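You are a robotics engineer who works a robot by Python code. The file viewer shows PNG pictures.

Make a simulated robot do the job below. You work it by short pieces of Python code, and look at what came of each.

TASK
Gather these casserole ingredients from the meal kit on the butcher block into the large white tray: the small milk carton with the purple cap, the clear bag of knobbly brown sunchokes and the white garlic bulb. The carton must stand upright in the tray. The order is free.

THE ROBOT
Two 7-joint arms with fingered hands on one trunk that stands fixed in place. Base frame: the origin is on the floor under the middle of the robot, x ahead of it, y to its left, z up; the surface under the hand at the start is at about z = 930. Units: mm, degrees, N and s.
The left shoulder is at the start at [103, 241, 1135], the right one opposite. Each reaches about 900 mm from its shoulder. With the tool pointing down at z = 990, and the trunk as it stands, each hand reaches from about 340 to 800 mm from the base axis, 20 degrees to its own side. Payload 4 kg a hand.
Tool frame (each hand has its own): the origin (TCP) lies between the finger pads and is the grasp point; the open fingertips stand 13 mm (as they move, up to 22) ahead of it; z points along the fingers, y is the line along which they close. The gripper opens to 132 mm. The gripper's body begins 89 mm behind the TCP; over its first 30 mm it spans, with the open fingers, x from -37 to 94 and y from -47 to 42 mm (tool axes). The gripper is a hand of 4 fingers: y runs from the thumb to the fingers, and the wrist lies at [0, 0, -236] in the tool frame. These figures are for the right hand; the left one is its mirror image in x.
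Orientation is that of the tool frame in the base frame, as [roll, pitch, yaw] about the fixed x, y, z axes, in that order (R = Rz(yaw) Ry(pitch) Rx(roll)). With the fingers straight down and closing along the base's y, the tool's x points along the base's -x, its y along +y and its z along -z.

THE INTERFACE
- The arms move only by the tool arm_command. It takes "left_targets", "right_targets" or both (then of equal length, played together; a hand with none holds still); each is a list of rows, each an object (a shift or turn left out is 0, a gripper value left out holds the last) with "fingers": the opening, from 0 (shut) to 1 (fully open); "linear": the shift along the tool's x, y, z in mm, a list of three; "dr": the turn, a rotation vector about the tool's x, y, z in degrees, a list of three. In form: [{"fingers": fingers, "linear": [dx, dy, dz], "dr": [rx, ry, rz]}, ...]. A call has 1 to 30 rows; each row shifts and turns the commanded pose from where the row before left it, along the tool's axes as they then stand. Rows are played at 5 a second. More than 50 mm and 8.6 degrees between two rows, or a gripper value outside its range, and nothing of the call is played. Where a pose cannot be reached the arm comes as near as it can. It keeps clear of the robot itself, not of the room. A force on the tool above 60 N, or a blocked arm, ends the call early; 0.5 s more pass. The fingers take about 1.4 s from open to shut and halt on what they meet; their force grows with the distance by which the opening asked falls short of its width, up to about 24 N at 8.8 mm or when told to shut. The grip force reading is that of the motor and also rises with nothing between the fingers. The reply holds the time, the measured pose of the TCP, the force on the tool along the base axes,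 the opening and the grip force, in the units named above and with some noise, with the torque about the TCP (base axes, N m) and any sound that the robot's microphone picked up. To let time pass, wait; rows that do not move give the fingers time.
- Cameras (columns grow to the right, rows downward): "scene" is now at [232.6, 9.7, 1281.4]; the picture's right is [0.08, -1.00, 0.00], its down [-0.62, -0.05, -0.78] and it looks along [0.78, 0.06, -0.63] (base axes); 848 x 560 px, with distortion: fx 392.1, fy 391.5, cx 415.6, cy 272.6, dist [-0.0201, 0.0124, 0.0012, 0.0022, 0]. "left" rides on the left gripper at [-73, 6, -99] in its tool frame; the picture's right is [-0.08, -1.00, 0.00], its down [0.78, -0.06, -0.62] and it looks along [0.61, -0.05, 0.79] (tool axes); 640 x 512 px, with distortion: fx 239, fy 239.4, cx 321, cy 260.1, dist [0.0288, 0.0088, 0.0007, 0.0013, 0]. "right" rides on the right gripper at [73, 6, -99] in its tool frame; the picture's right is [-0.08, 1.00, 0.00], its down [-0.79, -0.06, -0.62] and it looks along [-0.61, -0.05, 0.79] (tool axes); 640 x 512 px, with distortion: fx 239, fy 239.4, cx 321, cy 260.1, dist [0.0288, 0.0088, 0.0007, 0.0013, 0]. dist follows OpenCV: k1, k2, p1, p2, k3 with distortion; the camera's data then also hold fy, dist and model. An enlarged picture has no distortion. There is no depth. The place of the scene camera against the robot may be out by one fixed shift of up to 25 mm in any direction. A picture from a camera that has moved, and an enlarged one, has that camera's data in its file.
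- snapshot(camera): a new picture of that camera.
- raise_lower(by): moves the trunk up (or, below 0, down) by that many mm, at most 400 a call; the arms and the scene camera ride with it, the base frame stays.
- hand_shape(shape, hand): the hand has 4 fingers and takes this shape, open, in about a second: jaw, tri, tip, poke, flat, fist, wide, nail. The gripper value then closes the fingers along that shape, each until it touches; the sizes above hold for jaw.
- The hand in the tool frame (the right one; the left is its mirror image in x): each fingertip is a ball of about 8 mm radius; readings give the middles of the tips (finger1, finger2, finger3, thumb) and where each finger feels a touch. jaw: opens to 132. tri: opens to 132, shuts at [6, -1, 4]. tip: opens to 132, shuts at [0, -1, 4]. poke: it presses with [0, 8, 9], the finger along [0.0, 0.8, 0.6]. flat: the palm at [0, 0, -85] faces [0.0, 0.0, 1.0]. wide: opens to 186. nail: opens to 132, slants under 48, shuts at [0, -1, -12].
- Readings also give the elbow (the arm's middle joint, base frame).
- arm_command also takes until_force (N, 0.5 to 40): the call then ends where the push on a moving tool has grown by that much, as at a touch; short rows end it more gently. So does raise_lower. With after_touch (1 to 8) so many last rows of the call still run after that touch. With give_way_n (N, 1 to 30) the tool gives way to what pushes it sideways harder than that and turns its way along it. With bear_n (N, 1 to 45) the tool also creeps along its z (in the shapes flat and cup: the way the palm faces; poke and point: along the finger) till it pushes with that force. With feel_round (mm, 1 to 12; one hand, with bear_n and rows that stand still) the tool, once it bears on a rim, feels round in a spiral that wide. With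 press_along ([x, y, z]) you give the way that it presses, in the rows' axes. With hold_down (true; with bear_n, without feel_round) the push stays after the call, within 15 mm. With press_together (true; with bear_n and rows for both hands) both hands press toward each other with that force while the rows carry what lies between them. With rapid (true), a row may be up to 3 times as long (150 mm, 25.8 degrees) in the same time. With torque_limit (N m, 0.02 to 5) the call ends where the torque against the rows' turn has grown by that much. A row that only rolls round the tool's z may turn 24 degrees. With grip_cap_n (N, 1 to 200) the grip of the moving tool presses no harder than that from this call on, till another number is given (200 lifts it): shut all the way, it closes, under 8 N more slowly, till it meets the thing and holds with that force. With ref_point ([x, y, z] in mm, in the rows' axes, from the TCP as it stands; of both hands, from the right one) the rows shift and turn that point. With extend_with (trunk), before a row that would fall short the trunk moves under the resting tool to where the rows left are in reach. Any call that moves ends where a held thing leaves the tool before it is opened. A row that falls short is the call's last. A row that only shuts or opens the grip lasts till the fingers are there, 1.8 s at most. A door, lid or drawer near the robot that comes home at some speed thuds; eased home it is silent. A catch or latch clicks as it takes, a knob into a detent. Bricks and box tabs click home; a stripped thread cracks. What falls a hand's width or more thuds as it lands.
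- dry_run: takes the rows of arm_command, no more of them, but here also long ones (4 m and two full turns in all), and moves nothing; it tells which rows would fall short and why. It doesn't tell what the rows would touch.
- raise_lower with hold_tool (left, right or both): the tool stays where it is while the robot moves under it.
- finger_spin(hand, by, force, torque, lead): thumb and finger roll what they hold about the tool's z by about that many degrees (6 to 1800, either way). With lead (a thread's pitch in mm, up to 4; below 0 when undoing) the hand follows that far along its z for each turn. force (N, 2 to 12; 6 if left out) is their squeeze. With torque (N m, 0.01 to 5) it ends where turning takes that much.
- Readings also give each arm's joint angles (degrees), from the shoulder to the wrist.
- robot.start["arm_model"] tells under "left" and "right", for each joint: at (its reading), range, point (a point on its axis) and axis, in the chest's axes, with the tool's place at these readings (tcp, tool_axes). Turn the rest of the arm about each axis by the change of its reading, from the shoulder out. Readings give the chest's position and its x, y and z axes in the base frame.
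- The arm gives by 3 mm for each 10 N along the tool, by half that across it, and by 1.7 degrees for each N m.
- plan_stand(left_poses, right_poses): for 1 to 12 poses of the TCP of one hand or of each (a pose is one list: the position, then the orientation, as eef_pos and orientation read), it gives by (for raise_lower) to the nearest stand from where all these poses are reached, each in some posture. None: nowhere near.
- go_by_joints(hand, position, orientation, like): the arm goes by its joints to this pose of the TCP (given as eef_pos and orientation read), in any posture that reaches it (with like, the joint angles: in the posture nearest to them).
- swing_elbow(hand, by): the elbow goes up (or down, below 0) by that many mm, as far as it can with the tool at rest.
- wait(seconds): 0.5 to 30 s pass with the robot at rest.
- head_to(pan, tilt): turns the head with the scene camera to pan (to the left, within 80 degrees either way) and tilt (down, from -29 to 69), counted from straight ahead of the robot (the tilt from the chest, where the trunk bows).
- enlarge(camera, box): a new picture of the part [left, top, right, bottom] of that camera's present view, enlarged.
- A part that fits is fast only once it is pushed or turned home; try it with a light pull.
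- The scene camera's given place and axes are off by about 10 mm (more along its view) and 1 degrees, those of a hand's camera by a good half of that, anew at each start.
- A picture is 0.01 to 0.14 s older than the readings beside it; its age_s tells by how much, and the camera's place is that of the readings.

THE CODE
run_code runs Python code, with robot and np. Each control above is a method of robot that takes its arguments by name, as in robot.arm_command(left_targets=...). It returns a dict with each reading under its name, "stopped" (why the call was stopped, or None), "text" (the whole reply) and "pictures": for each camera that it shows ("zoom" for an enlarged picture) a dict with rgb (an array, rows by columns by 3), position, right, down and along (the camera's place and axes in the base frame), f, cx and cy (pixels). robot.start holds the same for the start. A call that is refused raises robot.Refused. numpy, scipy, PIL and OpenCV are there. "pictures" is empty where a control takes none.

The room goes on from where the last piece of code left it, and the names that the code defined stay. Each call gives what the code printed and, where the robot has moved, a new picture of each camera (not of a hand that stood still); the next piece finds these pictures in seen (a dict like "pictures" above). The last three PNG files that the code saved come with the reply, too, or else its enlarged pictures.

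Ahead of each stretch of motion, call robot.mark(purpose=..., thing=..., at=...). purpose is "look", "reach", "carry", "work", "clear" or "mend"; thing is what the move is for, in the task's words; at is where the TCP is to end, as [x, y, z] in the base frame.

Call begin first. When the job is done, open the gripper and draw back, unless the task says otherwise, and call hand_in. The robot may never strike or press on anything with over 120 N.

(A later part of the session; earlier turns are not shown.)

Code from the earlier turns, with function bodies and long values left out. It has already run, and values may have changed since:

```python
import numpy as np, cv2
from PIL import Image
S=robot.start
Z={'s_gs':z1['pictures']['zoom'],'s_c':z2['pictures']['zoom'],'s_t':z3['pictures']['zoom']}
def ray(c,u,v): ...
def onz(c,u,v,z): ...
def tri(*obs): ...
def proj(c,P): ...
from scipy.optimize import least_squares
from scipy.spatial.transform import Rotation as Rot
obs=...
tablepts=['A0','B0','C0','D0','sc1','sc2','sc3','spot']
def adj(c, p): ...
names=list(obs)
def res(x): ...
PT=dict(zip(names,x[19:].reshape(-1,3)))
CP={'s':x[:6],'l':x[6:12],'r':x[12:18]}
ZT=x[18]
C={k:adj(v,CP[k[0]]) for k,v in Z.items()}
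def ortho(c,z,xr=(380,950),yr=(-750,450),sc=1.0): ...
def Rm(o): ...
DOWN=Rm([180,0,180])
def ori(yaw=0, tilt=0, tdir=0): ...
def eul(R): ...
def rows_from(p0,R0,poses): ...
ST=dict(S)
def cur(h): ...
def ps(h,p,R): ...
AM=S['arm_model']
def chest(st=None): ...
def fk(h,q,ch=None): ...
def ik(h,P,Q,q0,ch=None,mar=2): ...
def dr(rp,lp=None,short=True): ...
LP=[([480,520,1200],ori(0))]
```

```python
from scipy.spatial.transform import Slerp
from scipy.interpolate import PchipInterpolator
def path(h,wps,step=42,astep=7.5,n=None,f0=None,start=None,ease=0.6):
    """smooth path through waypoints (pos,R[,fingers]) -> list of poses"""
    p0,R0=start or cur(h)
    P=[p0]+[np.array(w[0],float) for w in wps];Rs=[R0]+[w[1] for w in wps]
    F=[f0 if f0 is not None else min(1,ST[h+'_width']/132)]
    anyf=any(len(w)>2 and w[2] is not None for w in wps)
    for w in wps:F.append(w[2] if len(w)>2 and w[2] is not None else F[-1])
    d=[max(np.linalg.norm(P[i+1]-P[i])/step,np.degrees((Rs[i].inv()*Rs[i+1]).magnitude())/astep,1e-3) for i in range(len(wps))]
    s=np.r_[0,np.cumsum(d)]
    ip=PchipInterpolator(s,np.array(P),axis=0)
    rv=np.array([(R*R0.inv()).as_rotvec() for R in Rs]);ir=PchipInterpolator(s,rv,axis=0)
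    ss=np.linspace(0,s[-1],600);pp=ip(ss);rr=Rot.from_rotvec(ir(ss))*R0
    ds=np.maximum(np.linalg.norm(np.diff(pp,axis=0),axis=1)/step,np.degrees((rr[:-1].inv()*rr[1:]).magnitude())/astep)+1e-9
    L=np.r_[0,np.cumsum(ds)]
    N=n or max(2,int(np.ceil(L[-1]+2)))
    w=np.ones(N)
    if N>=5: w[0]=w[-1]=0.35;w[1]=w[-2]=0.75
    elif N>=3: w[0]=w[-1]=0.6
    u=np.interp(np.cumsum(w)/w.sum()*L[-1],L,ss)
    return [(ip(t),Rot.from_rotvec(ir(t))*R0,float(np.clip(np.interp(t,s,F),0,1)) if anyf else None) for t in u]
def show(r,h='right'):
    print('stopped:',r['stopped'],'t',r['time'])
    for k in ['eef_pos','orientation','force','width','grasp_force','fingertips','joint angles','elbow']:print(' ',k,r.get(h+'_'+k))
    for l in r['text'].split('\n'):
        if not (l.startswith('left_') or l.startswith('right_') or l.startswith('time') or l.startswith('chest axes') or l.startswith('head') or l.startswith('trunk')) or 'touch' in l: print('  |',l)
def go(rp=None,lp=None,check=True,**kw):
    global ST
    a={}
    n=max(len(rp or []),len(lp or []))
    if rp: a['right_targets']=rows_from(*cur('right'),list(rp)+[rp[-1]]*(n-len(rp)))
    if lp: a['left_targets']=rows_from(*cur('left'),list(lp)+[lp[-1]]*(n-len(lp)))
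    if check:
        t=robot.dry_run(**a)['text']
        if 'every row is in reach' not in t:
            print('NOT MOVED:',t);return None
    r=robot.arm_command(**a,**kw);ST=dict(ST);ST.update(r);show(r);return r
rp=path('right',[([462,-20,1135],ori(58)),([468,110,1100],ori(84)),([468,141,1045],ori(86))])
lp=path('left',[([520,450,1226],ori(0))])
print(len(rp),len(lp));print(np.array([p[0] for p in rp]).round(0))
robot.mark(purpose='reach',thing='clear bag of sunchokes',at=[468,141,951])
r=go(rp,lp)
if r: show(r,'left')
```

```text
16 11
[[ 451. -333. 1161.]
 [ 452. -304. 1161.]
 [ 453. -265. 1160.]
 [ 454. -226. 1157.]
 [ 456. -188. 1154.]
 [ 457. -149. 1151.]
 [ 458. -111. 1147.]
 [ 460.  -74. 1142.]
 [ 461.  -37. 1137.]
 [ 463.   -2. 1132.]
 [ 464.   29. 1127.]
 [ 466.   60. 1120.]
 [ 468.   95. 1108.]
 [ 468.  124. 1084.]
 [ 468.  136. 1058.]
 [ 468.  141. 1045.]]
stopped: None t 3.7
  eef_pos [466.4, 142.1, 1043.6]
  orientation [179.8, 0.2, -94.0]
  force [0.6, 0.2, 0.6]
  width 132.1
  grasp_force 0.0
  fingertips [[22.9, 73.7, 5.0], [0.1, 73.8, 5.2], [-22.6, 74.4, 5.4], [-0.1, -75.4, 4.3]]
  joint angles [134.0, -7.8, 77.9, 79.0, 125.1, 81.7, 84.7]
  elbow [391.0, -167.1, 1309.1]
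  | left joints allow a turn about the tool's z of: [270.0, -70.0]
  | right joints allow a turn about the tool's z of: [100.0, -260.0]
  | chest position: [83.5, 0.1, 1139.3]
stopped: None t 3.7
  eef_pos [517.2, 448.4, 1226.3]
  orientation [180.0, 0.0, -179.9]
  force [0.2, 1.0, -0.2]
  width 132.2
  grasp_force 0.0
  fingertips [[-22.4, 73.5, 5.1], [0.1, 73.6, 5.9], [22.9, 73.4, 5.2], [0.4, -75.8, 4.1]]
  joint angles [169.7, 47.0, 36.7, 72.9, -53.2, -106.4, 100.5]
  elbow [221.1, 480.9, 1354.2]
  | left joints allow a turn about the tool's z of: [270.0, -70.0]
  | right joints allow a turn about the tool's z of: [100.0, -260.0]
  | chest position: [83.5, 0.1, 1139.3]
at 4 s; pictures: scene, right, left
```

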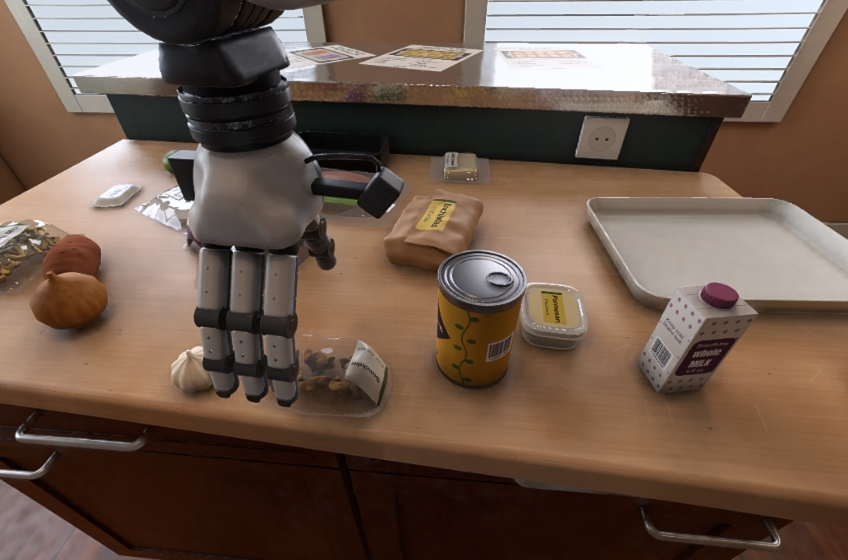

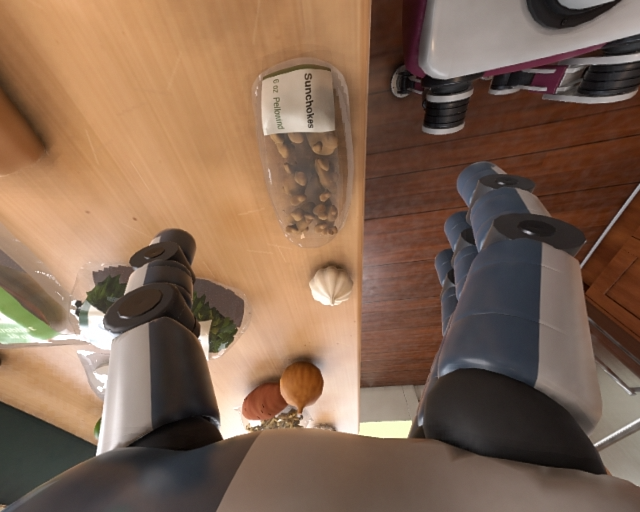

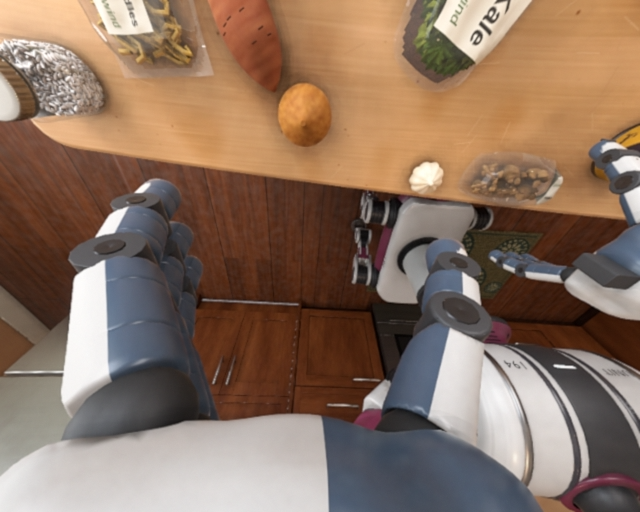

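```python
Z['r_b']=robot.enlarge(camera='right',box=[200,45,420,260])['pictures']['zoom']
Z['r_g']=robot.enlarge(camera='right',box=[285,245,375,325])['pictures']['zoom']
Z['l_g2']=robot.enlarge(camera='left',box=[395,125,575,230])['pictures']['zoom']
for k in ['r_b','r_g','l_g2']:C[k]=adj(Z[k],CP[k[0]])
for n in ['L1','L2','L3','sc1','sc2','sc3','gt']:print(n,[proj(C[k],PT[n]).round(0) for k in ['r_b','r_g','l_g2']])
```

```text
L1 [array([[237., 237.]]), array([[ -26., -627.]]), array([[579., 264.]])]
L2 [array([[403., 225.]]), array([[ 409., -658.]]), array([[498., 363.]])]
L3 [array([[231., 101.]]), array([[ -42., -982.]]), array([[569., 234.]])]
sc1 [array([[183., 499.]]), array([[-167.,   62.]]), array([[310.,  36.]])]
sc2 [array([[242., 505.]]), array([[-13.,  78.]]), array([[262., 107.]])]
sc3 [array([[162., 416.]]), array([[-222., -156.]]), array([[409.,  60.]])]
gt [array([[386., 628.]]), array([[366., 401.]]), array([[135., 282.]])]
at 4 s; pictures: 052_zoom.png, 053_zoom.png, 054_zoom.png
```

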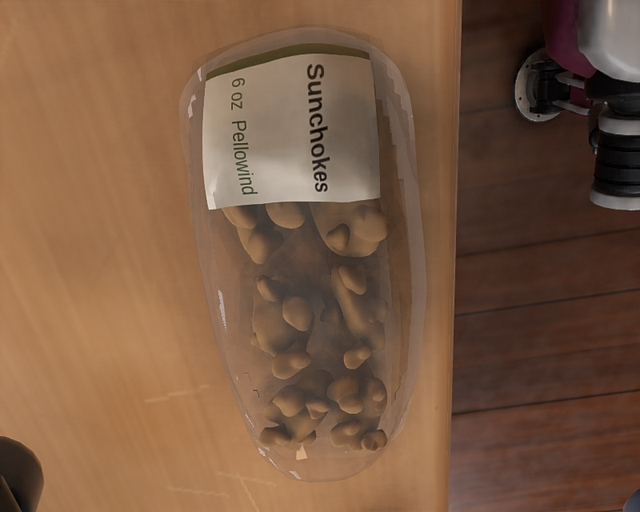

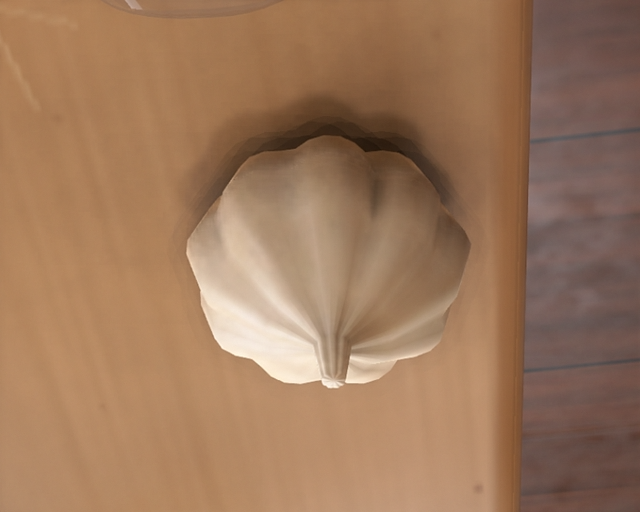

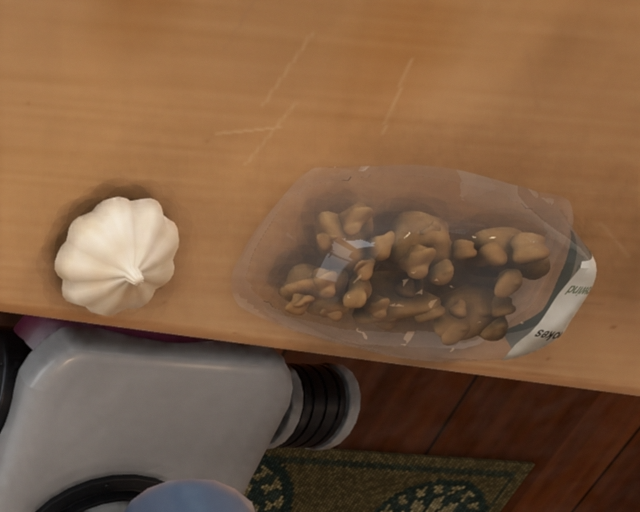

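```python
obs['L1']+=[('r_b',209,210),('l_g2',594,257)]
obs['L2']+=[('r_b',379,198),('l_g2',507,357)]
obs['L3']+=[('r_b',205,74),('l_g2',573,228)]
obs['sc1']+=[('l_g2',312,34)]
obs['sc2']+=[('r_b',227,494),('l_g2',262,106)]
obs['sc3']+=[('r_b',144,402),('l_g2',411,58)]
obs['gt']+=[('r_g',333,384),('l_g2',137,279)]
def refit(verbose=True):
    global names,PT,CP,ZT,C
    names=list(obs)
    P0=np.array([tri(*[(Z[k],u,v) for k,u,v in obs[n]])[0] for n in names])
    f=least_squares(res,np.r_[np.zeros(18),930,P0.ravel()],loss='soft_l1')
    x=f.x;np.set_printoptions(suppress=True)
    print(f.cost,'\n',x[:18].reshape(3,6).round(2),x[18],np.abs(f.fun).max())
    PT=dict(zip(names,x[19:].reshape(-1,3)))
    if verbose:
        for n in names:print(n,PT[n].round(1))
    CP={'s':x[:6],'l':x[6:12],'r':x[12:18]};ZT=x[18]
    C={k:adj(v,CP[k[0]]) for k,v in Z.items()}
refit()
Image.fromarray(np.vstack([ortho(C[k],ZT+12,(400,540),(40,330),3) for k in ['s_gs','l_g2','r_b']])).save('o3.png')
```

```text
14.77330207838406 
 [[-7.04  3.31 12.2  -0.14 -0.78  0.46]
 [ 7.45  2.1  -3.89  0.34 -0.41  0.11]
 [ 1.9   2.85  4.13 -0.18 -0.13 -0.1 ]] 926.4766116087036 3.3072673979855836
A [ 489.  -199.9 1033.6]
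B [ 497.9 -245.6 1033.7]
C [ 536.5 -237.9 1033.7]
D [ 527.3 -192.  1034.2]
A0 [ 489.6 -199.7  926.7]
B0 [ 498.  -245.1  926.6]
C0 [ 537.7 -237.7  927. ]
D0 [ 528.4 -192.7  926.3]
gt [471.8 272.1 969.1]
L1 [494.3 101.8 975.7]
L2 [450.7 106.  972.7]
L3 [495.   74.7 932.8]
sc1 [557.7 217.9 926.4]
sc2 [531.9 225.5 926.2]
sc3 [552.6 174.8 926.3]
P1 [603.  -96.7 957. ]
P2 [ 601.2 -120.6  957.1]
P3 [ 548.4 -115.3  957.3]
P4 [550.7 -91.7 957.9]
ring [ 516.4  -30.6 1043.8]
spot [ 567.  -273.1  926.3]
at 4 s; pictures: o3.png
```

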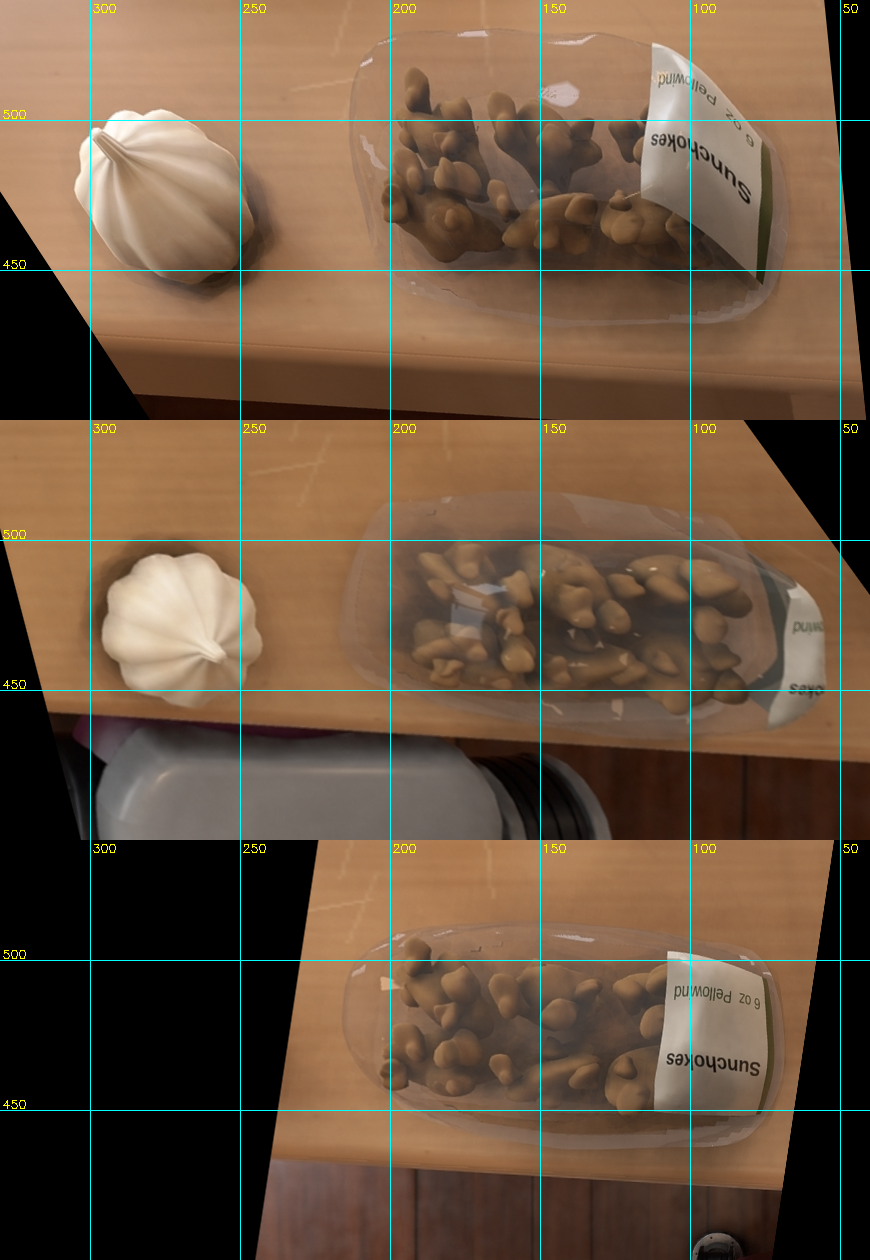

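```python
robot.mark(purpose='reach',thing='clear bag of sunchokes',at=[475,140,952])
Rb=ori(86.5)
rp=path('right',[([475,140,1000],Rb,0.86),([475,140,952],Rb,0.84)],step=22)
r=go(rp)
if r and not r['stopped'] and abs(r['right_force'][2])<4:
    r=robot.arm_command(right_targets=[{'fingers':0.0},{}],grip_cap_n=14);ST.update(r);show(r)
```

```text
stopped: None t 5.6
  eef_pos [474.6, 141.8, 952.2]
  orientation [179.7, -0.3, -93.5]
  force [0.0, -0.3, 0.1]
  width 109.4
  grasp_force 0.1
  fingertips [[22.5, 62.8, 5.0], [0.4, 63.1, 5.3], [-22.7, 62.5, 4.9], [-0.3, -65.3, 2.9]]
  joint angles [127.0, -9.0, 71.3, 82.4, 119.0, 73.2, 86.3]
  elbow [408.0, -158.6, 1267.2]
  | right joints allow a turn about the tool's z of: [90.0, -260.0]
  | chest position: [83.5, -0.0, 1139.3]
stopped: None t 8.1
  eef_pos [474.5, 141.9, 952.4]
  orientation [179.7, -0.3, -93.5]
  force [-0.4, -0.1, -0.1]
  width 58.8
  grasp_force 0.0
  fingertips [[22.6, 33.0, 4.9], [0.7, 35.4, 4.9], [-22.8, 32.8, 5.3], [0.0, -42.7, 3.8]]
  joint angles [127.0, -9.0, 71.3, 82.4, 119.0, 73.2, 86.3]
  elbow [408.0, -158.6, 1267.2]
  | right joints allow a turn about the tool's z of: [90.0, -260.0]
  | chest position: [83.5, -0.0, 1139.3]
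at 8 s; pictures: scene, right
```

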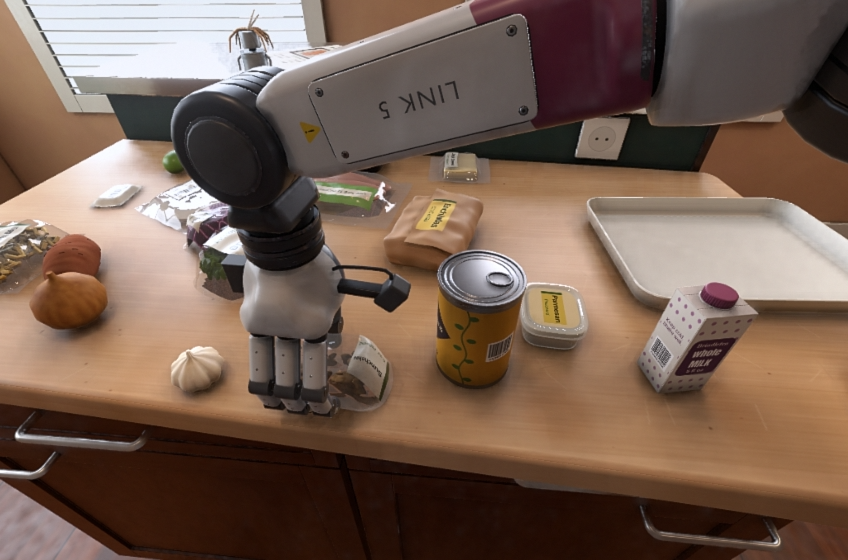

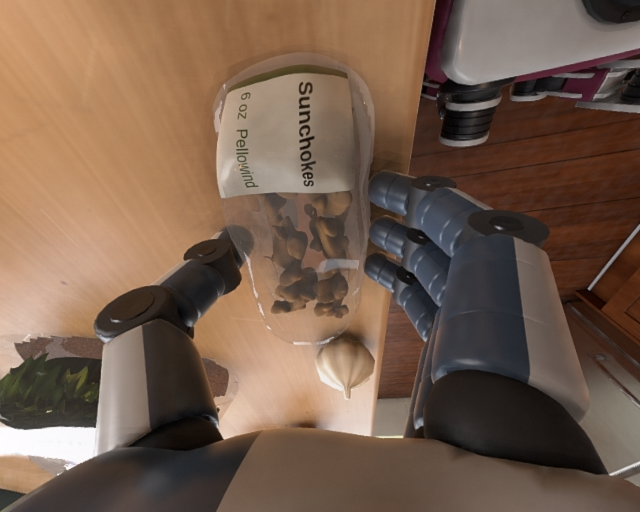

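```python
r=robot.wait(seconds=0.5);ST.update(r);print(r['text'])
```

```text
time: 9.9
left_eef_pos: [517.0, 448.4, 1226.5]
left_orientation: [180.0, 0.0, -179.9]
left_force: [-0.9, 0.0, 0.2]
left_mean force: [-0.11, 0.18, -0.11]
left_ft_torque: [0.01, 0.0, 0.03]
left_width: 132.2
left_grasp_force: 0.1
left_shape: jaw
left_fingertips: [[-22.4, 73.5, 5.1], [0.1, 73.6, 5.9], [22.9, 73.4, 5.2], [0.4, -75.8, 4.1]]
left_joint angles: [169.7, 47.0, 36.7, 72.9, -53.2, -106.5, 100.5]
left_elbow: [221.1, 480.9, 1354.2]
right_eef_pos: [474.5, 141.9, 952.4]
right_orientation: [179.7, -0.3, -93.5]
right_force: [-0.8, -0.2, 0.0]
right_mean force: [-0.47, -0.01, -0.01]
right_ft_torque: [0.01, -0.05, 0.0]
right_width: 41.7
right_grasp_force: 0.0
right_shape: jaw
right_fingertips: [[23.3, 13.2, 6.1], [-0.3, 15.7, 6.1], [-23.1, 12.0, 6.2], [0.2, -47.9, 3.2]]
right_joint angles: [127.0, -9.0, 71.3, 82.4, 119.0, 73.2, 86.3]
right_elbow: [408.0, -158.6, 1267.2]
trunk travel left (down, up): [-150.0, 201.0]
chest position: [83.6, -0.0, 1139.3]
chest axes: [[0.9784, 0.0, -0.2068], [0.0, 1.0, 0.0], [0.2068, 0.0, 0.9784]]
head pan, tilt: [4.7, 38.7]
at 10 s; pictures: scene, right
```

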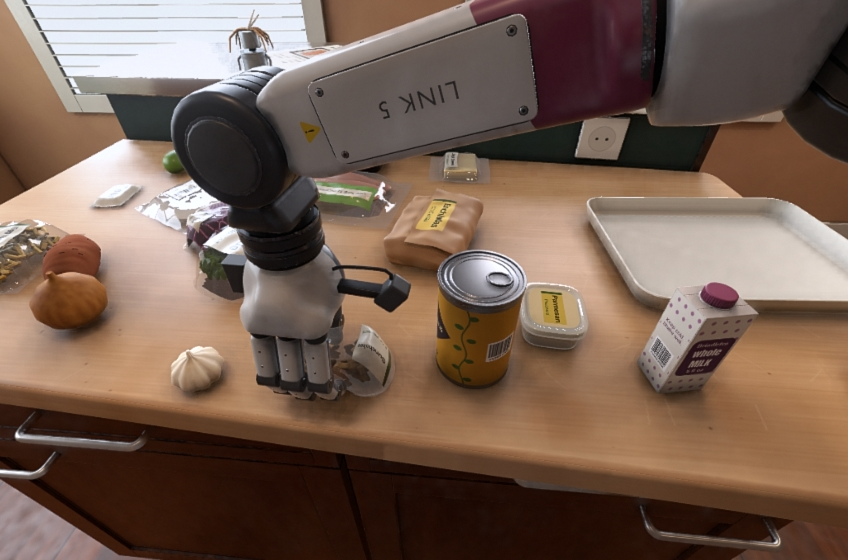

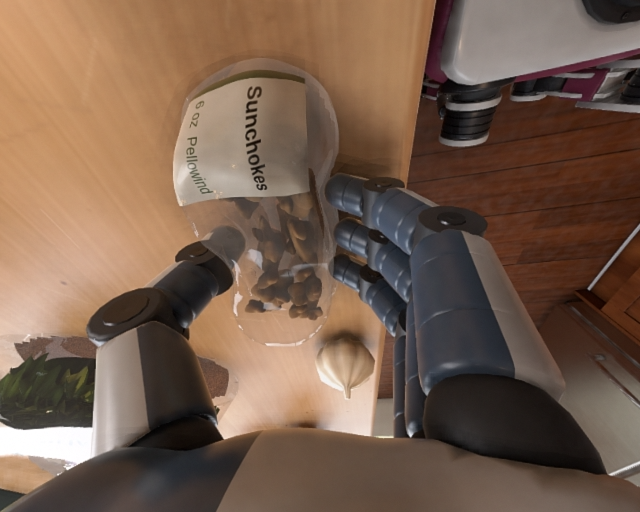

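```python
a=robot.enlarge(camera='right',box=[130,40,470,380])
b=robot.enlarge(camera='left',box=[440,120,620,250])
c=robot.enlarge(camera='scene',box=[230,300,420,430])
print(a['text'])
```

```text
1.54 times; it has an f, cx and cy of its own
at 13 s; pictures: 061_zoom.png, 062_zoom.png, 063_zoom.png
```

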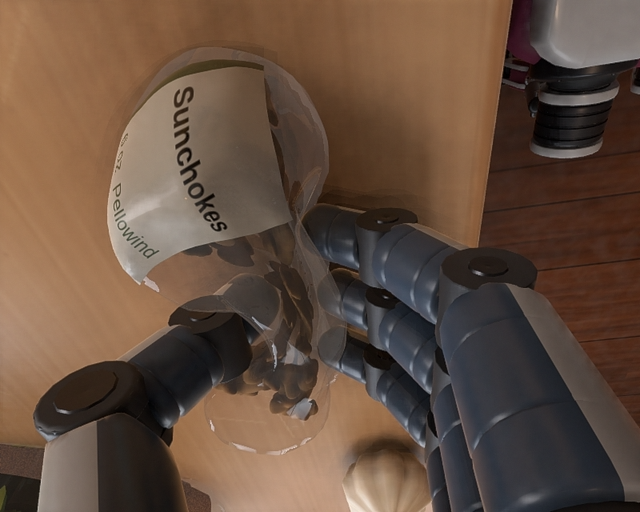

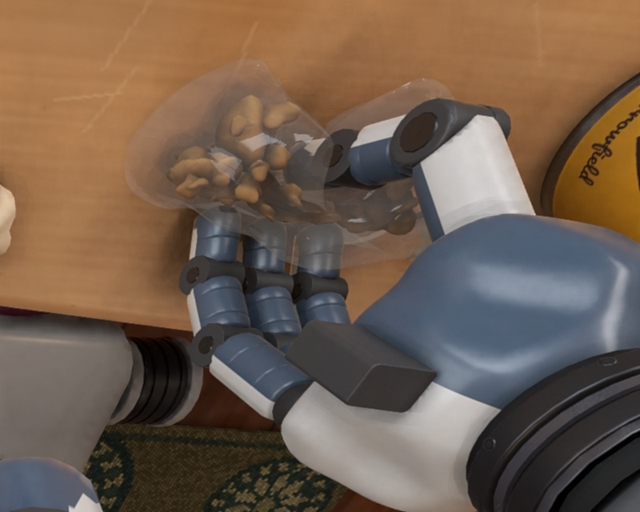

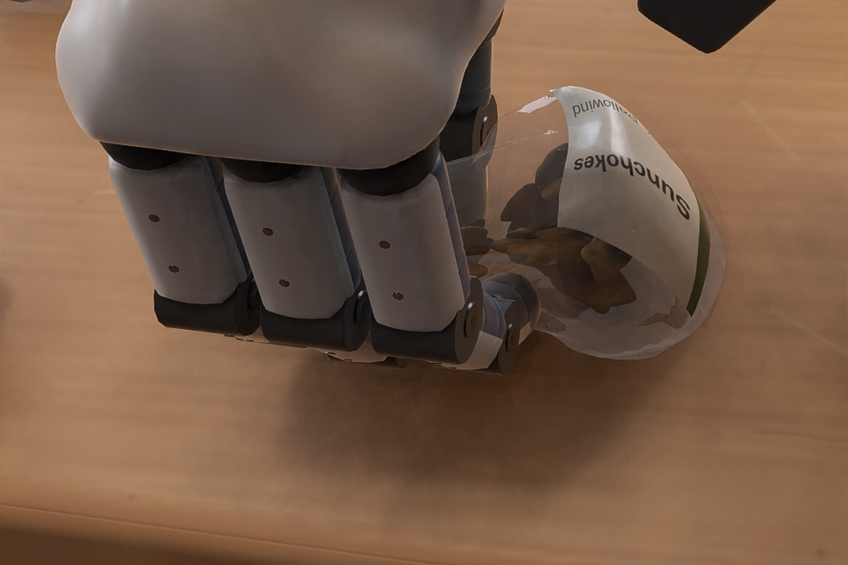

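```python
robot.mark(purpose='carry',thing='clear bag of sunchokes',at=[700,-430,955])
p,R=cur('right')
r=go([(p+[0,0,z],R) for z in (4,12,24,38,50,58)])
a=robot.enlarge(camera='scene',box=[200,260,440,430])
b=robot.enlarge(camera='left',box=[440,120,640,270])
```

```text
stopped: None t 14.6
  eef_pos [475.7, 139.2, 1010.8]
  orientation [-179.7, -0.2, -93.5]
  force [0.5, 0.2, -0.6]
  width 15.1
  grasp_force 13.7
  fingertips [[23.0, -4.1, 3.0], [-0.7, -1.9, 5.4], [-22.7, -5.0, 3.6], [-0.2, -30.4, 1.8]]
  joint angles [131.4, -7.7, 75.4, 80.4, 122.4, 78.7, 84.4]
  elbow [399.6, -168.3, 1293.3]
  | right joints allow a turn about the tool's z of: [100.0, -260.0]
  | chest position: [83.6, -0.0, 1139.3]
at 15 s; pictures: scene, right, 066_zoom.png, 067_zoom.png
```

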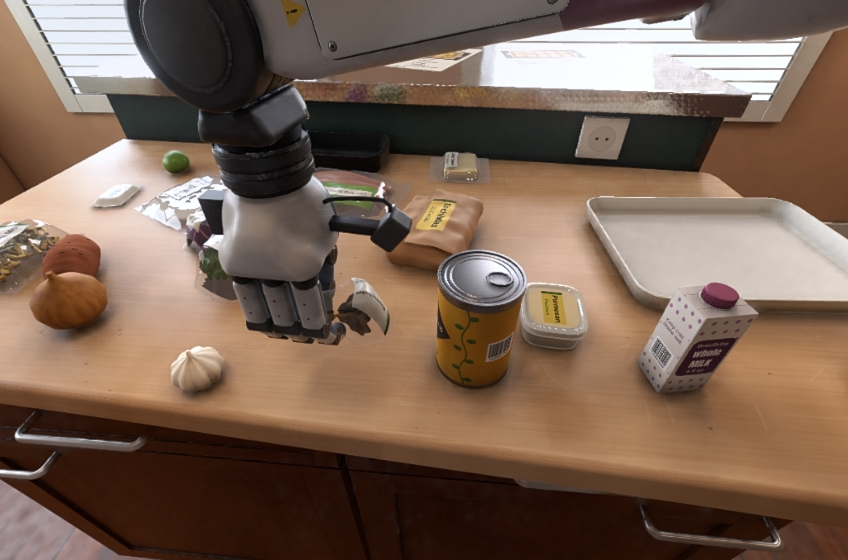

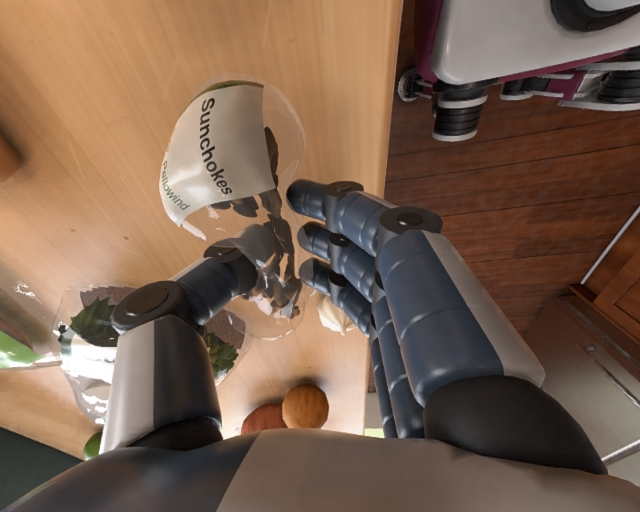

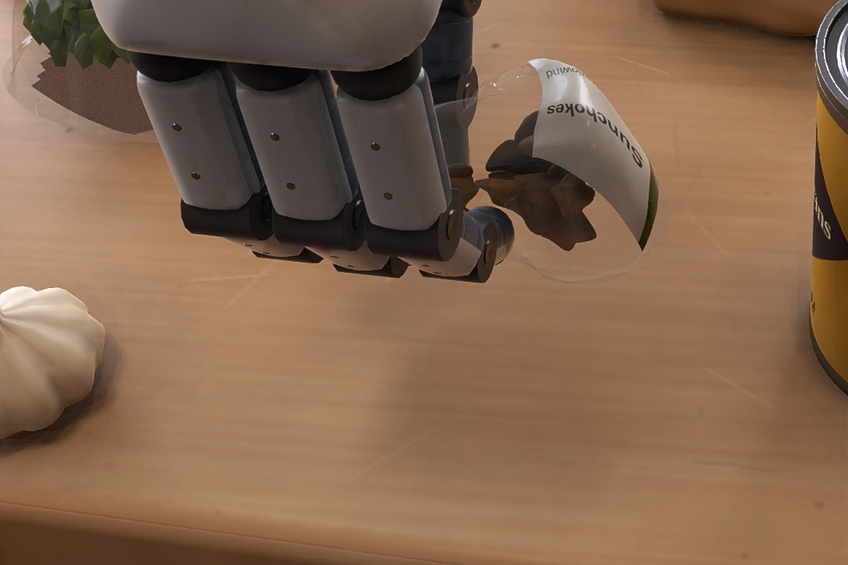

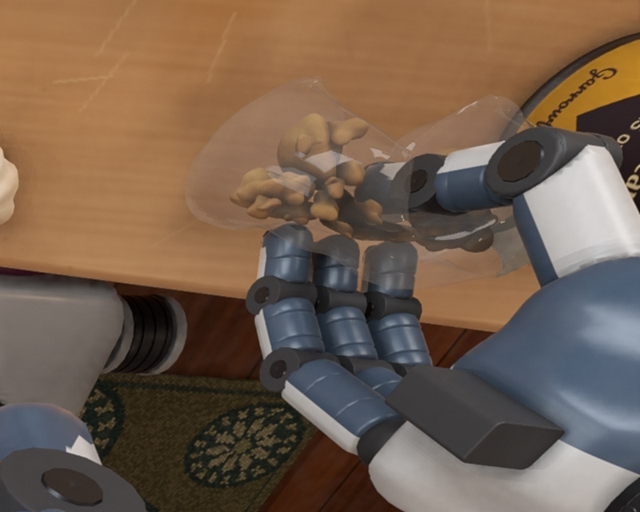

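```python
robot.mark(purpose='carry',thing='clear bag of sunchokes',at=[708,-412,956])
rp=path('right',[([480,130,1100],ori(84)),([520,20,1125],ori(68)),([630,-220,1120],ori(32)),([698,-385,1065],ori(8)),([708,-412,1005],ori(3))],step=34,astep=6.5)
print(len(rp))
r=go(rp)
```

```text
24
stopped: None t 20.4
  eef_pos [709.7, -410.9, 1003.9]
  orientation [179.7, -0.3, -176.9]
  force [-0.4, -0.4, -2.0]
  width 15.1
  grasp_force 14.4
  fingertips [[23.0, -4.1, 3.0], [-0.2, -3.3, 4.7], [-22.7, -5.0, 3.6], [-0.2, -30.4, 1.8]]
  joint angles [122.8, 32.2, 56.0, 40.9, 118.6, 89.7, 90.1]
  elbow [391.5, -402.3, 1230.2]
  | right joints allow a turn about the tool's z of: [80.0, -260.0]
  | chest position: [83.5, 0.5, 1139.7]
at 20 s; pictures: scene, right
```

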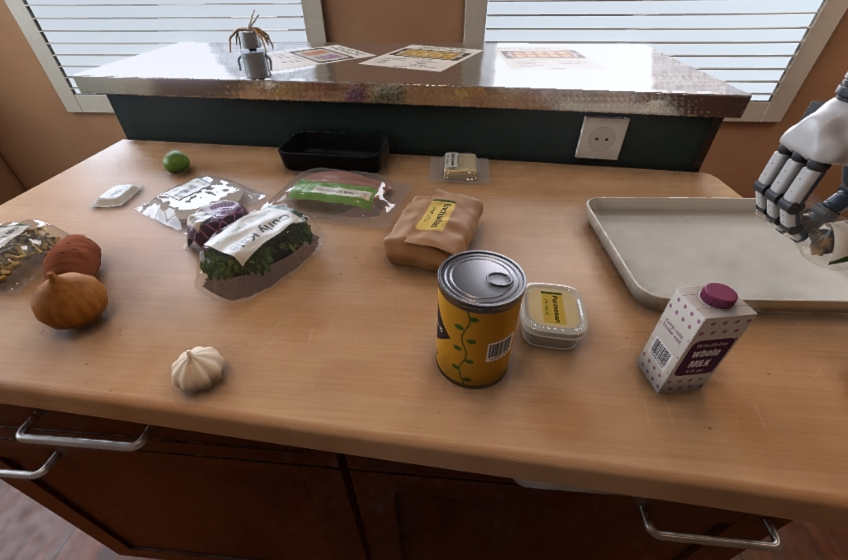

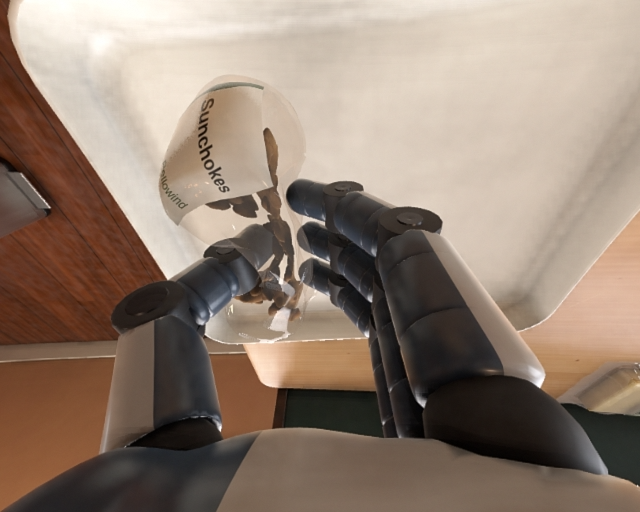

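```python
c=adj(seen['right'],CP['r'])
Image.fromarray(np.vstack([ortho(c,z,(580,900),(-600,-170),1.5) for z in (930,951)])).save('o1.png')
for z in (985,995,1005): print(z,onz(c,235,76,z).round(0),onz(c,160,185,z).round(0),onz(c,265,340,z).round(0))
```

```text
985 [ 642. -441.  985.] [ 683. -488.  985.] [ 813. -458.  985.]
995 [ 642. -438.  995.] [ 679. -481.  995.] [ 798. -454.  995.]
1005 [ 642. -435. 1005.] [ 676. -474. 1005.] [ 783. -450. 1005.]
at 20 s; pictures: o1.png
```

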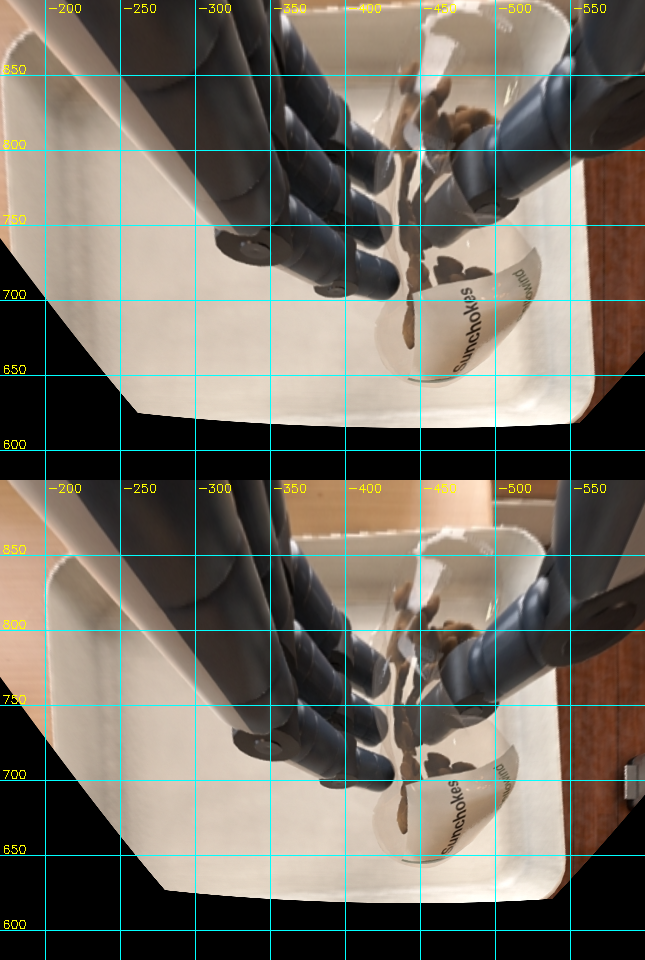

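```python
robot.mark(purpose='carry',thing='clear bag of sunchokes',at=[712,-408,956])
R=ori(3)
r=go(path('right',[([712,-408,955],R)],step=12),until_force=4)
if r:
    robot.mark(purpose='clear',thing='clear bag of sunchokes',at=[712,-418,960])
    p,R=cur('right')
    r=go([(p+[0,-y,z],R,f) for y,z,f in [(1,0,.25),(2,0,.4),(4,0,.55),(6,1,.7),(8,2,.85),(10,3,.95),(10,3,.95)]])
```

```text
stopped: None t 23.2
  eef_pos [711.7, -408.0, 955.3]
  orientation [-179.9, 0.2, -176.9]
  force [-0.1, -0.2, 0.5]
  width 15.1
  grasp_force 14.3
  fingertips [[23.0, -4.1, 3.0], [-0.2, -3.3, 4.7], [-22.7, -5.0, 3.6], [-0.3, -29.8, 1.8]]
  joint angles [119.6, 33.8, 55.4, 45.2, 117.6, 83.8, 92.3]
  elbow [394.6, -411.7, 1212.0]
  | right joints allow a turn about the tool's z of: [80.0, -260.0]
  | chest position: [83.0, 0.3, 1139.8]
stopped: None t 25.2
  eef_pos [710.9, -417.1, 958.1]
  orientation [-179.8, 0.2, -176.9]
  force [-0.3, -0.1, 1.1]
  width 111.4
  grasp_force 0.1
  fingertips [[22.3, 69.1, 4.6], [-0.5, 65.5, 6.8], [-23.2, 68.2, 4.7], [0.0, -67.9, 5.1]]
  joint angles [119.4, 33.9, 55.5, 43.6, 117.6, 84.4, 90.7]
  elbow [391.8, -412.5, 1211.9]
  | right joints allow a turn about the tool's z of: [80.0, -260.0]
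  | chest position: [83.1, 0.3, 1139.7]
at 25 s; pictures: scene, right
```

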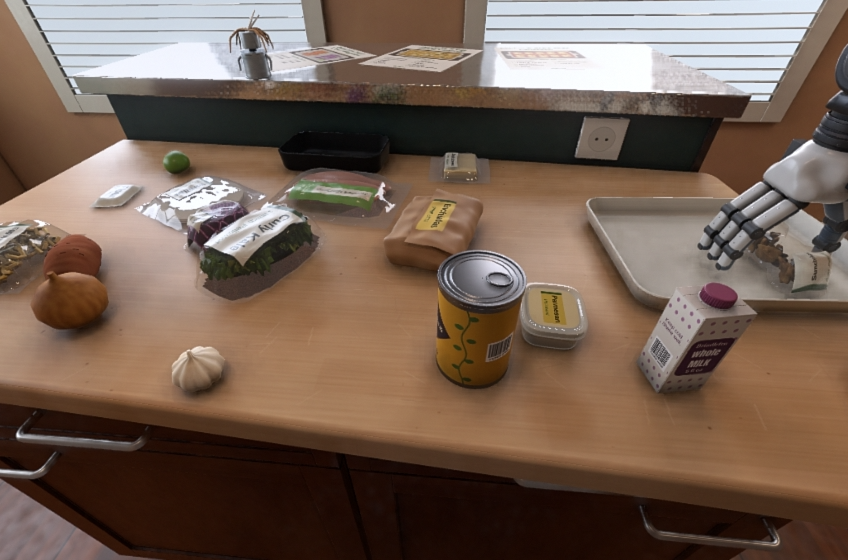

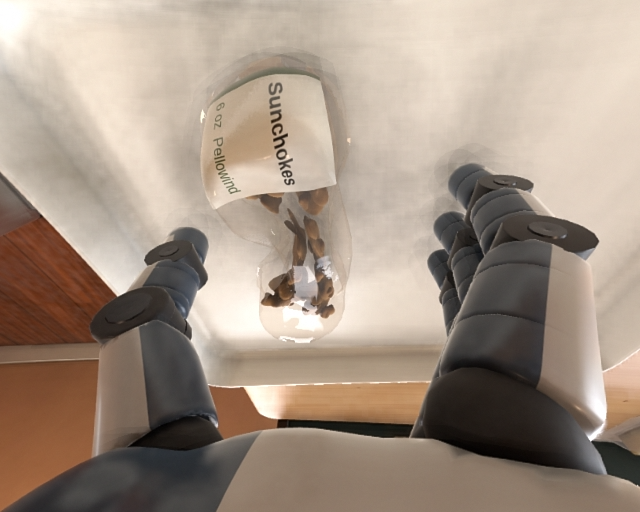

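```python
for uv in [(187,248),(471,243)]:
    o,d=ray(C['r_g'],*uv);print((o+d*(271.5-o[1])/d[1]).round(1))
Rg=ori(80,26,80);zt=Rg.apply([0,0,1])
G=np.array([472,271.5,947.])-5*zt
pre=G-65*zt
print(G,pre)
print(dr([([708,-410,1030],ori(4)),([640,-230,1115],ori(32,5,32)),([520,30,1120],ori(65,18,65)),([470,180,1075],ori(79,26,79)),(pre,Rg),(G,Rg),(G+[0,0,-4],Rg)]))
rp=path('right',[([710,-415,1020],ori(3),0.95),([640,-230,1115],ori(32,5,32),0.85),([520,30,1120],ori(65,18,65),0.75),([470,180,1075],ori(79,26,79),0.7),(pre,Rg,0.7)],step=42,f0=0.95)
print(len(rp))
robot.mark(purpose='reach',thing='white garlic bulb',at=[float(v) for v in G])
r=go(rp)
```

```text
[497.8 271.5 933.2]
[445.5 271.5 940. ]
[471.61938825 269.34144348 951.49397023] [ 466.67143545  241.28020872 1009.91558324]
every row is in reach
22
stopped: None t 30.6
  eef_pos [469.6, 238.9, 1009.3]
  orientation [179.7, 26.0, -100.3]
  force [-0.3, 0.5, -0.5]
  width 92.3
  grasp_force 0.0
  fingertips [[23.2, 55.4, 5.0], [0.4, 55.2, 5.0], [-23.0, 54.2, 4.9], [-0.1, -55.5, 3.8]]
  joint angles [127.5, -6.6, 76.9, 86.6, 113.7, 51.2, 98.9]
  elbow [406.6, -171.9, 1278.4]
  | right joints allow a turn about the tool's z of: [90.0, -270.0]
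  | chest position: [80.5, 0.1, 1142.2]
at 31 s; pictures: scene, right
```

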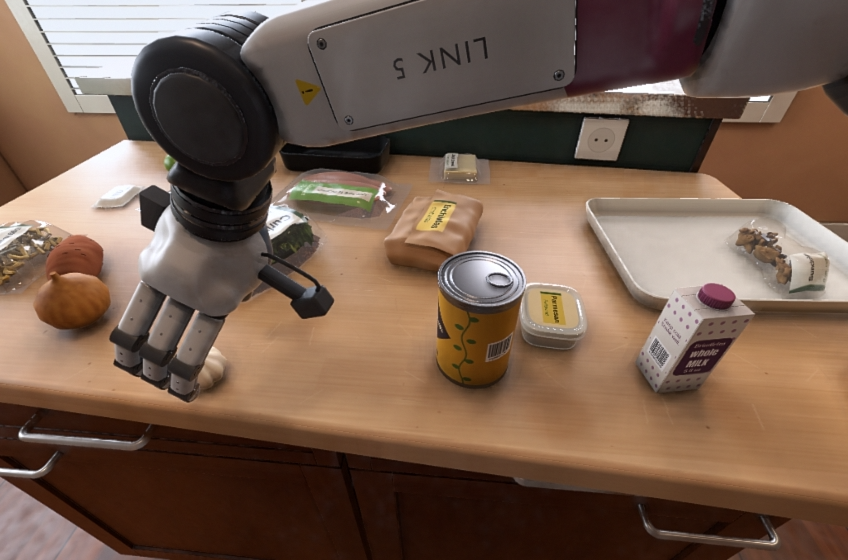

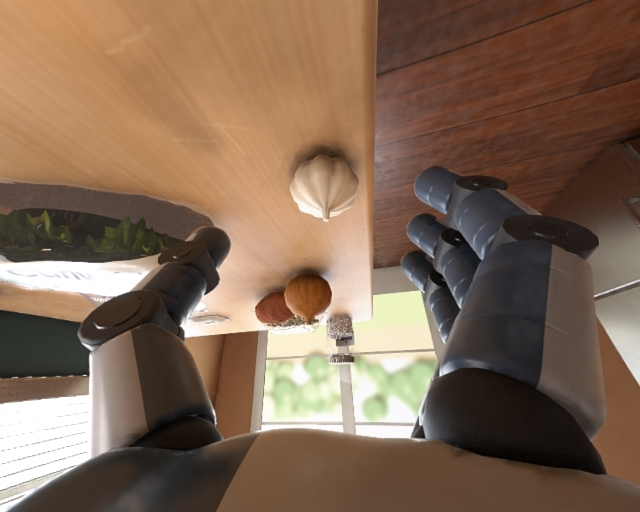

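```python
Z['r_g3']=robot.enlarge(camera='right',box=[275,140,375,235])['pictures']['zoom']
Z['r_s3']=robot.enlarge(camera='right',box=[150,90,290,190])['pictures']['zoom']
for k in ['r_g3','r_s3']:C[k]=adj(Z[k],CP['r'])
print(proj(C['r_g3'],PT['gt']),proj(C['r_s3'],[PT['sc1'],PT['sc2'],PT['sc3']]))
```

```text
[[318.59602988 431.70932221]] [[  92.86455045  254.20336078]
 [ 291.75308253  254.52289108]
 [-192.85564314 -110.93232737]]
at 31 s; pictures: 081_zoom.png, 082_zoom.png
```

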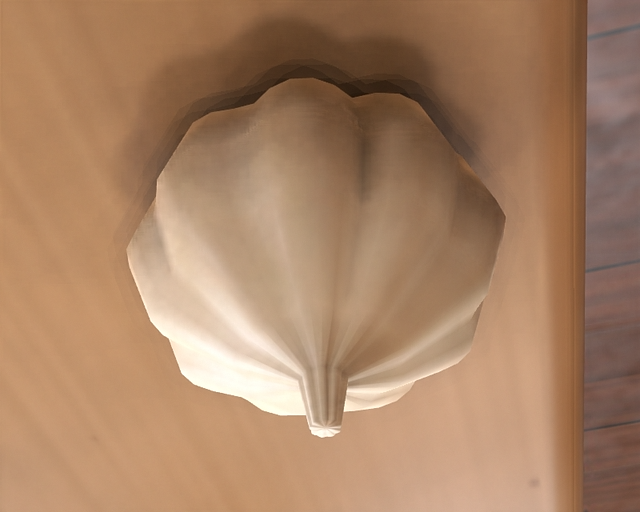

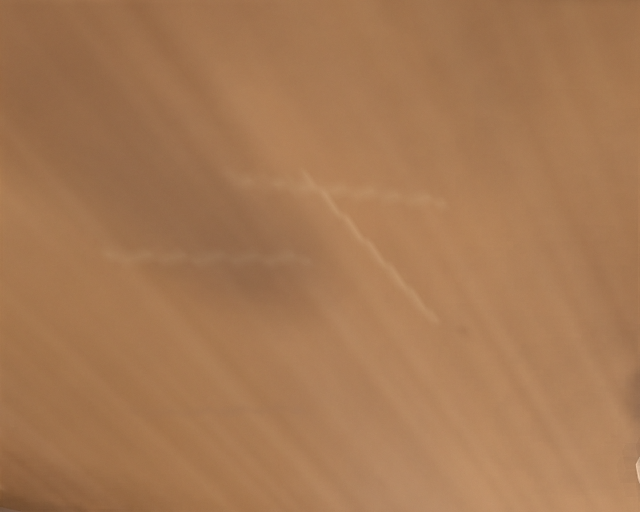

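```python
obs['gt']+=[('r_g3',325,431)];obs['sc1']+=[('r_s3',105,254)];obs['sc2']+=[('r_s3',310,261)]
obs['lobeL']=[('r_g',187,248),('r_g3',127,249)];obs['lobeR']=[('r_g',471,243),('r_g3',506,217)]
obs['spot2']=[('r_g',478,488),('r_g3',534,484)];tablepts.append('spot2')
refit(False)
for n in ['gt','lobeL','lobeR','spot2','A','B','C','D']:print(n,PT[n].round(1))
```

```text
21.0789621466649 
 [[-6.83  0.95 11.18 -0.32 -0.93  0.46]
 [ 6.68  1.54 -5.78  0.06 -0.43  0.05]
 [ 1.11  5.6   2.94  0.09  0.17 -0.19]] 927.9879919725054 2.631064089359029
gt [471.3 273.1 970.6]
lobeL [496.  266.  940.1]
lobeR [445.  266.7 947.2]
spot2 [447.  360.8 928.1]
A [ 489.2 -199.1 1035.1]
B [ 498.2 -244.8 1035.1]
C [ 536.8 -236.9 1035.2]
D [ 527.5 -191.2 1035.5]
at 31 s; pictures: none, as the robot has not moved
```

```python
G=np.array([471.3,272.3,948.])-5*zt
robot.mark(purpose='reach',thing='white garlic bulb',at=[float(v) for v in G])
r=go(path('right',[(G-25*zt,Rg,0.66),(G,Rg,0.62)],step=18,f0=0.7))
if r and not r['stopped'] and abs(r['right_force'][2])<4:
    r=robot.arm_command(right_targets=[{'fingers':0.0},{},{}],grip_cap_n=12);ST.update(r);show(r)
a=robot.enlarge(camera='right',box=[170,130,470,370])
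```

```text
stopped: None t 32.2
  eef_pos [468.4, 271.2, 952.7]
  orientation [-179.7, 26.0, -99.6]
  force [0.7, -0.6, 0.3]
  width 80.7
  grasp_force 0.0
  fingertips [[23.3, 48.6, 5.6], [0.2, 48.5, 5.1], [-22.6, 49.0, 4.6], [-0.1, -50.5, 4.3]]
  joint angles [122.7, -13.1, 72.8, 81.8, 109.9, 46.7, 100.0]
  elbow [410.3, -133.7, 1247.0]
  | right joints allow a turn about the tool's z of: [40.0, -270.0]
  | chest position: [80.5, 0.2, 1142.1]
stopped: None t 34.7
  eef_pos [468.4, 271.1, 952.9]
  orientation [-179.7, 26.0, -99.6]
  force [0.3, -0.5, 0.3]
  width 45.4
  grasp_force 0.1
  fingertips [[23.4, 35.9, 5.0], [0.7, 29.9, 6.1], [-23.2, 17.3, 4.9], [-0.2, -36.1, 4.7]]
  joint angles [122.7, -13.0, 72.8, 81.8, 109.9, 46.7, 100.0]
  elbow [409.2, -136.3, 1245.3]
  | right joints allow a turn about the tool's z of: [40.0, -270.0]
  | chest position: [80.4, 0.2, 1142.1]
at 35 s; pictures: scene, right, 086_zoom.png
```

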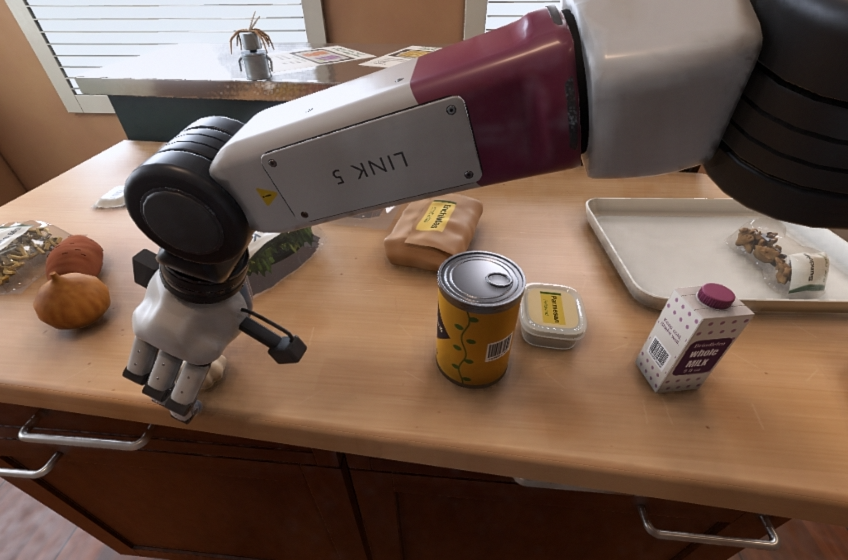

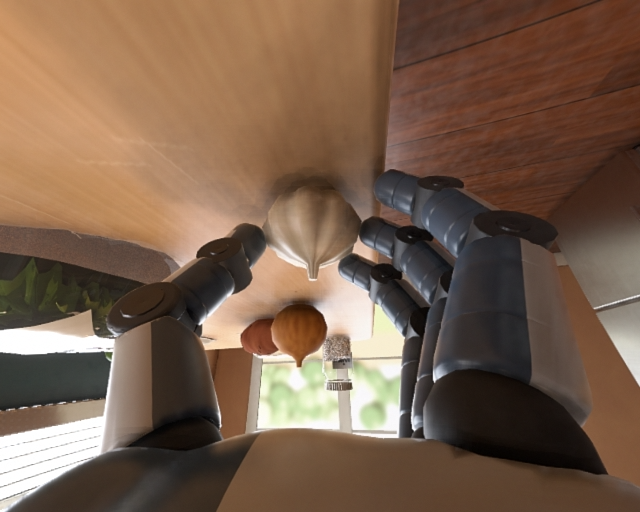

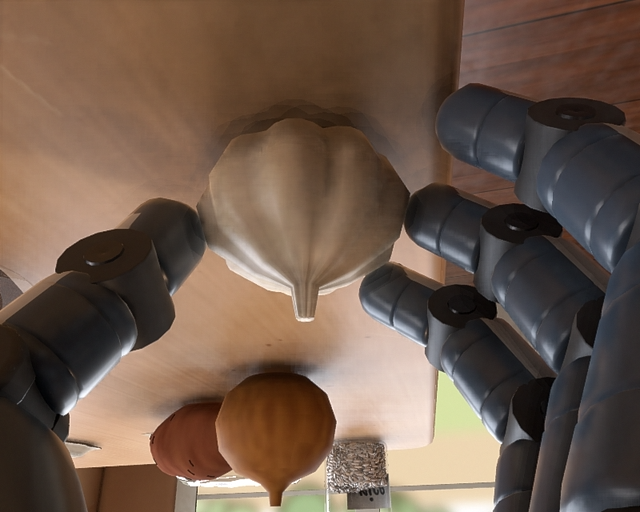

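```python
r=robot.wait(seconds=0.7);ST.update(r);show(r)
a=robot.enlarge(camera='right',box=[170,130,470,370])
```

```text
stopped: None t 35.4
  eef_pos [468.0, 271.1, 954.4]
  orientation [-179.7, 26.1, -99.6]
  force [-1.2, 0.5, 0.9]
  width 42.4
  grasp_force 4.7
  fingertips [[23.4, 35.9, 5.0], [-0.5, 28.9, 5.9], [-23.2, 10.5, 7.1], [-0.2, -36.1, 4.7]]
  joint angles [122.7, -13.0, 72.8, 81.9, 109.9, 46.7, 100.0]
  elbow [409.2, -136.3, 1245.3]
  | right_touch: [-, -, [-16.8, 8.1, 8.6], [-1.1, -27.8, 3.8]]
  | chest position: [80.3, 0.2, 1142.2]
at 35 s; pictures: scene, right, 089_zoom.png
```

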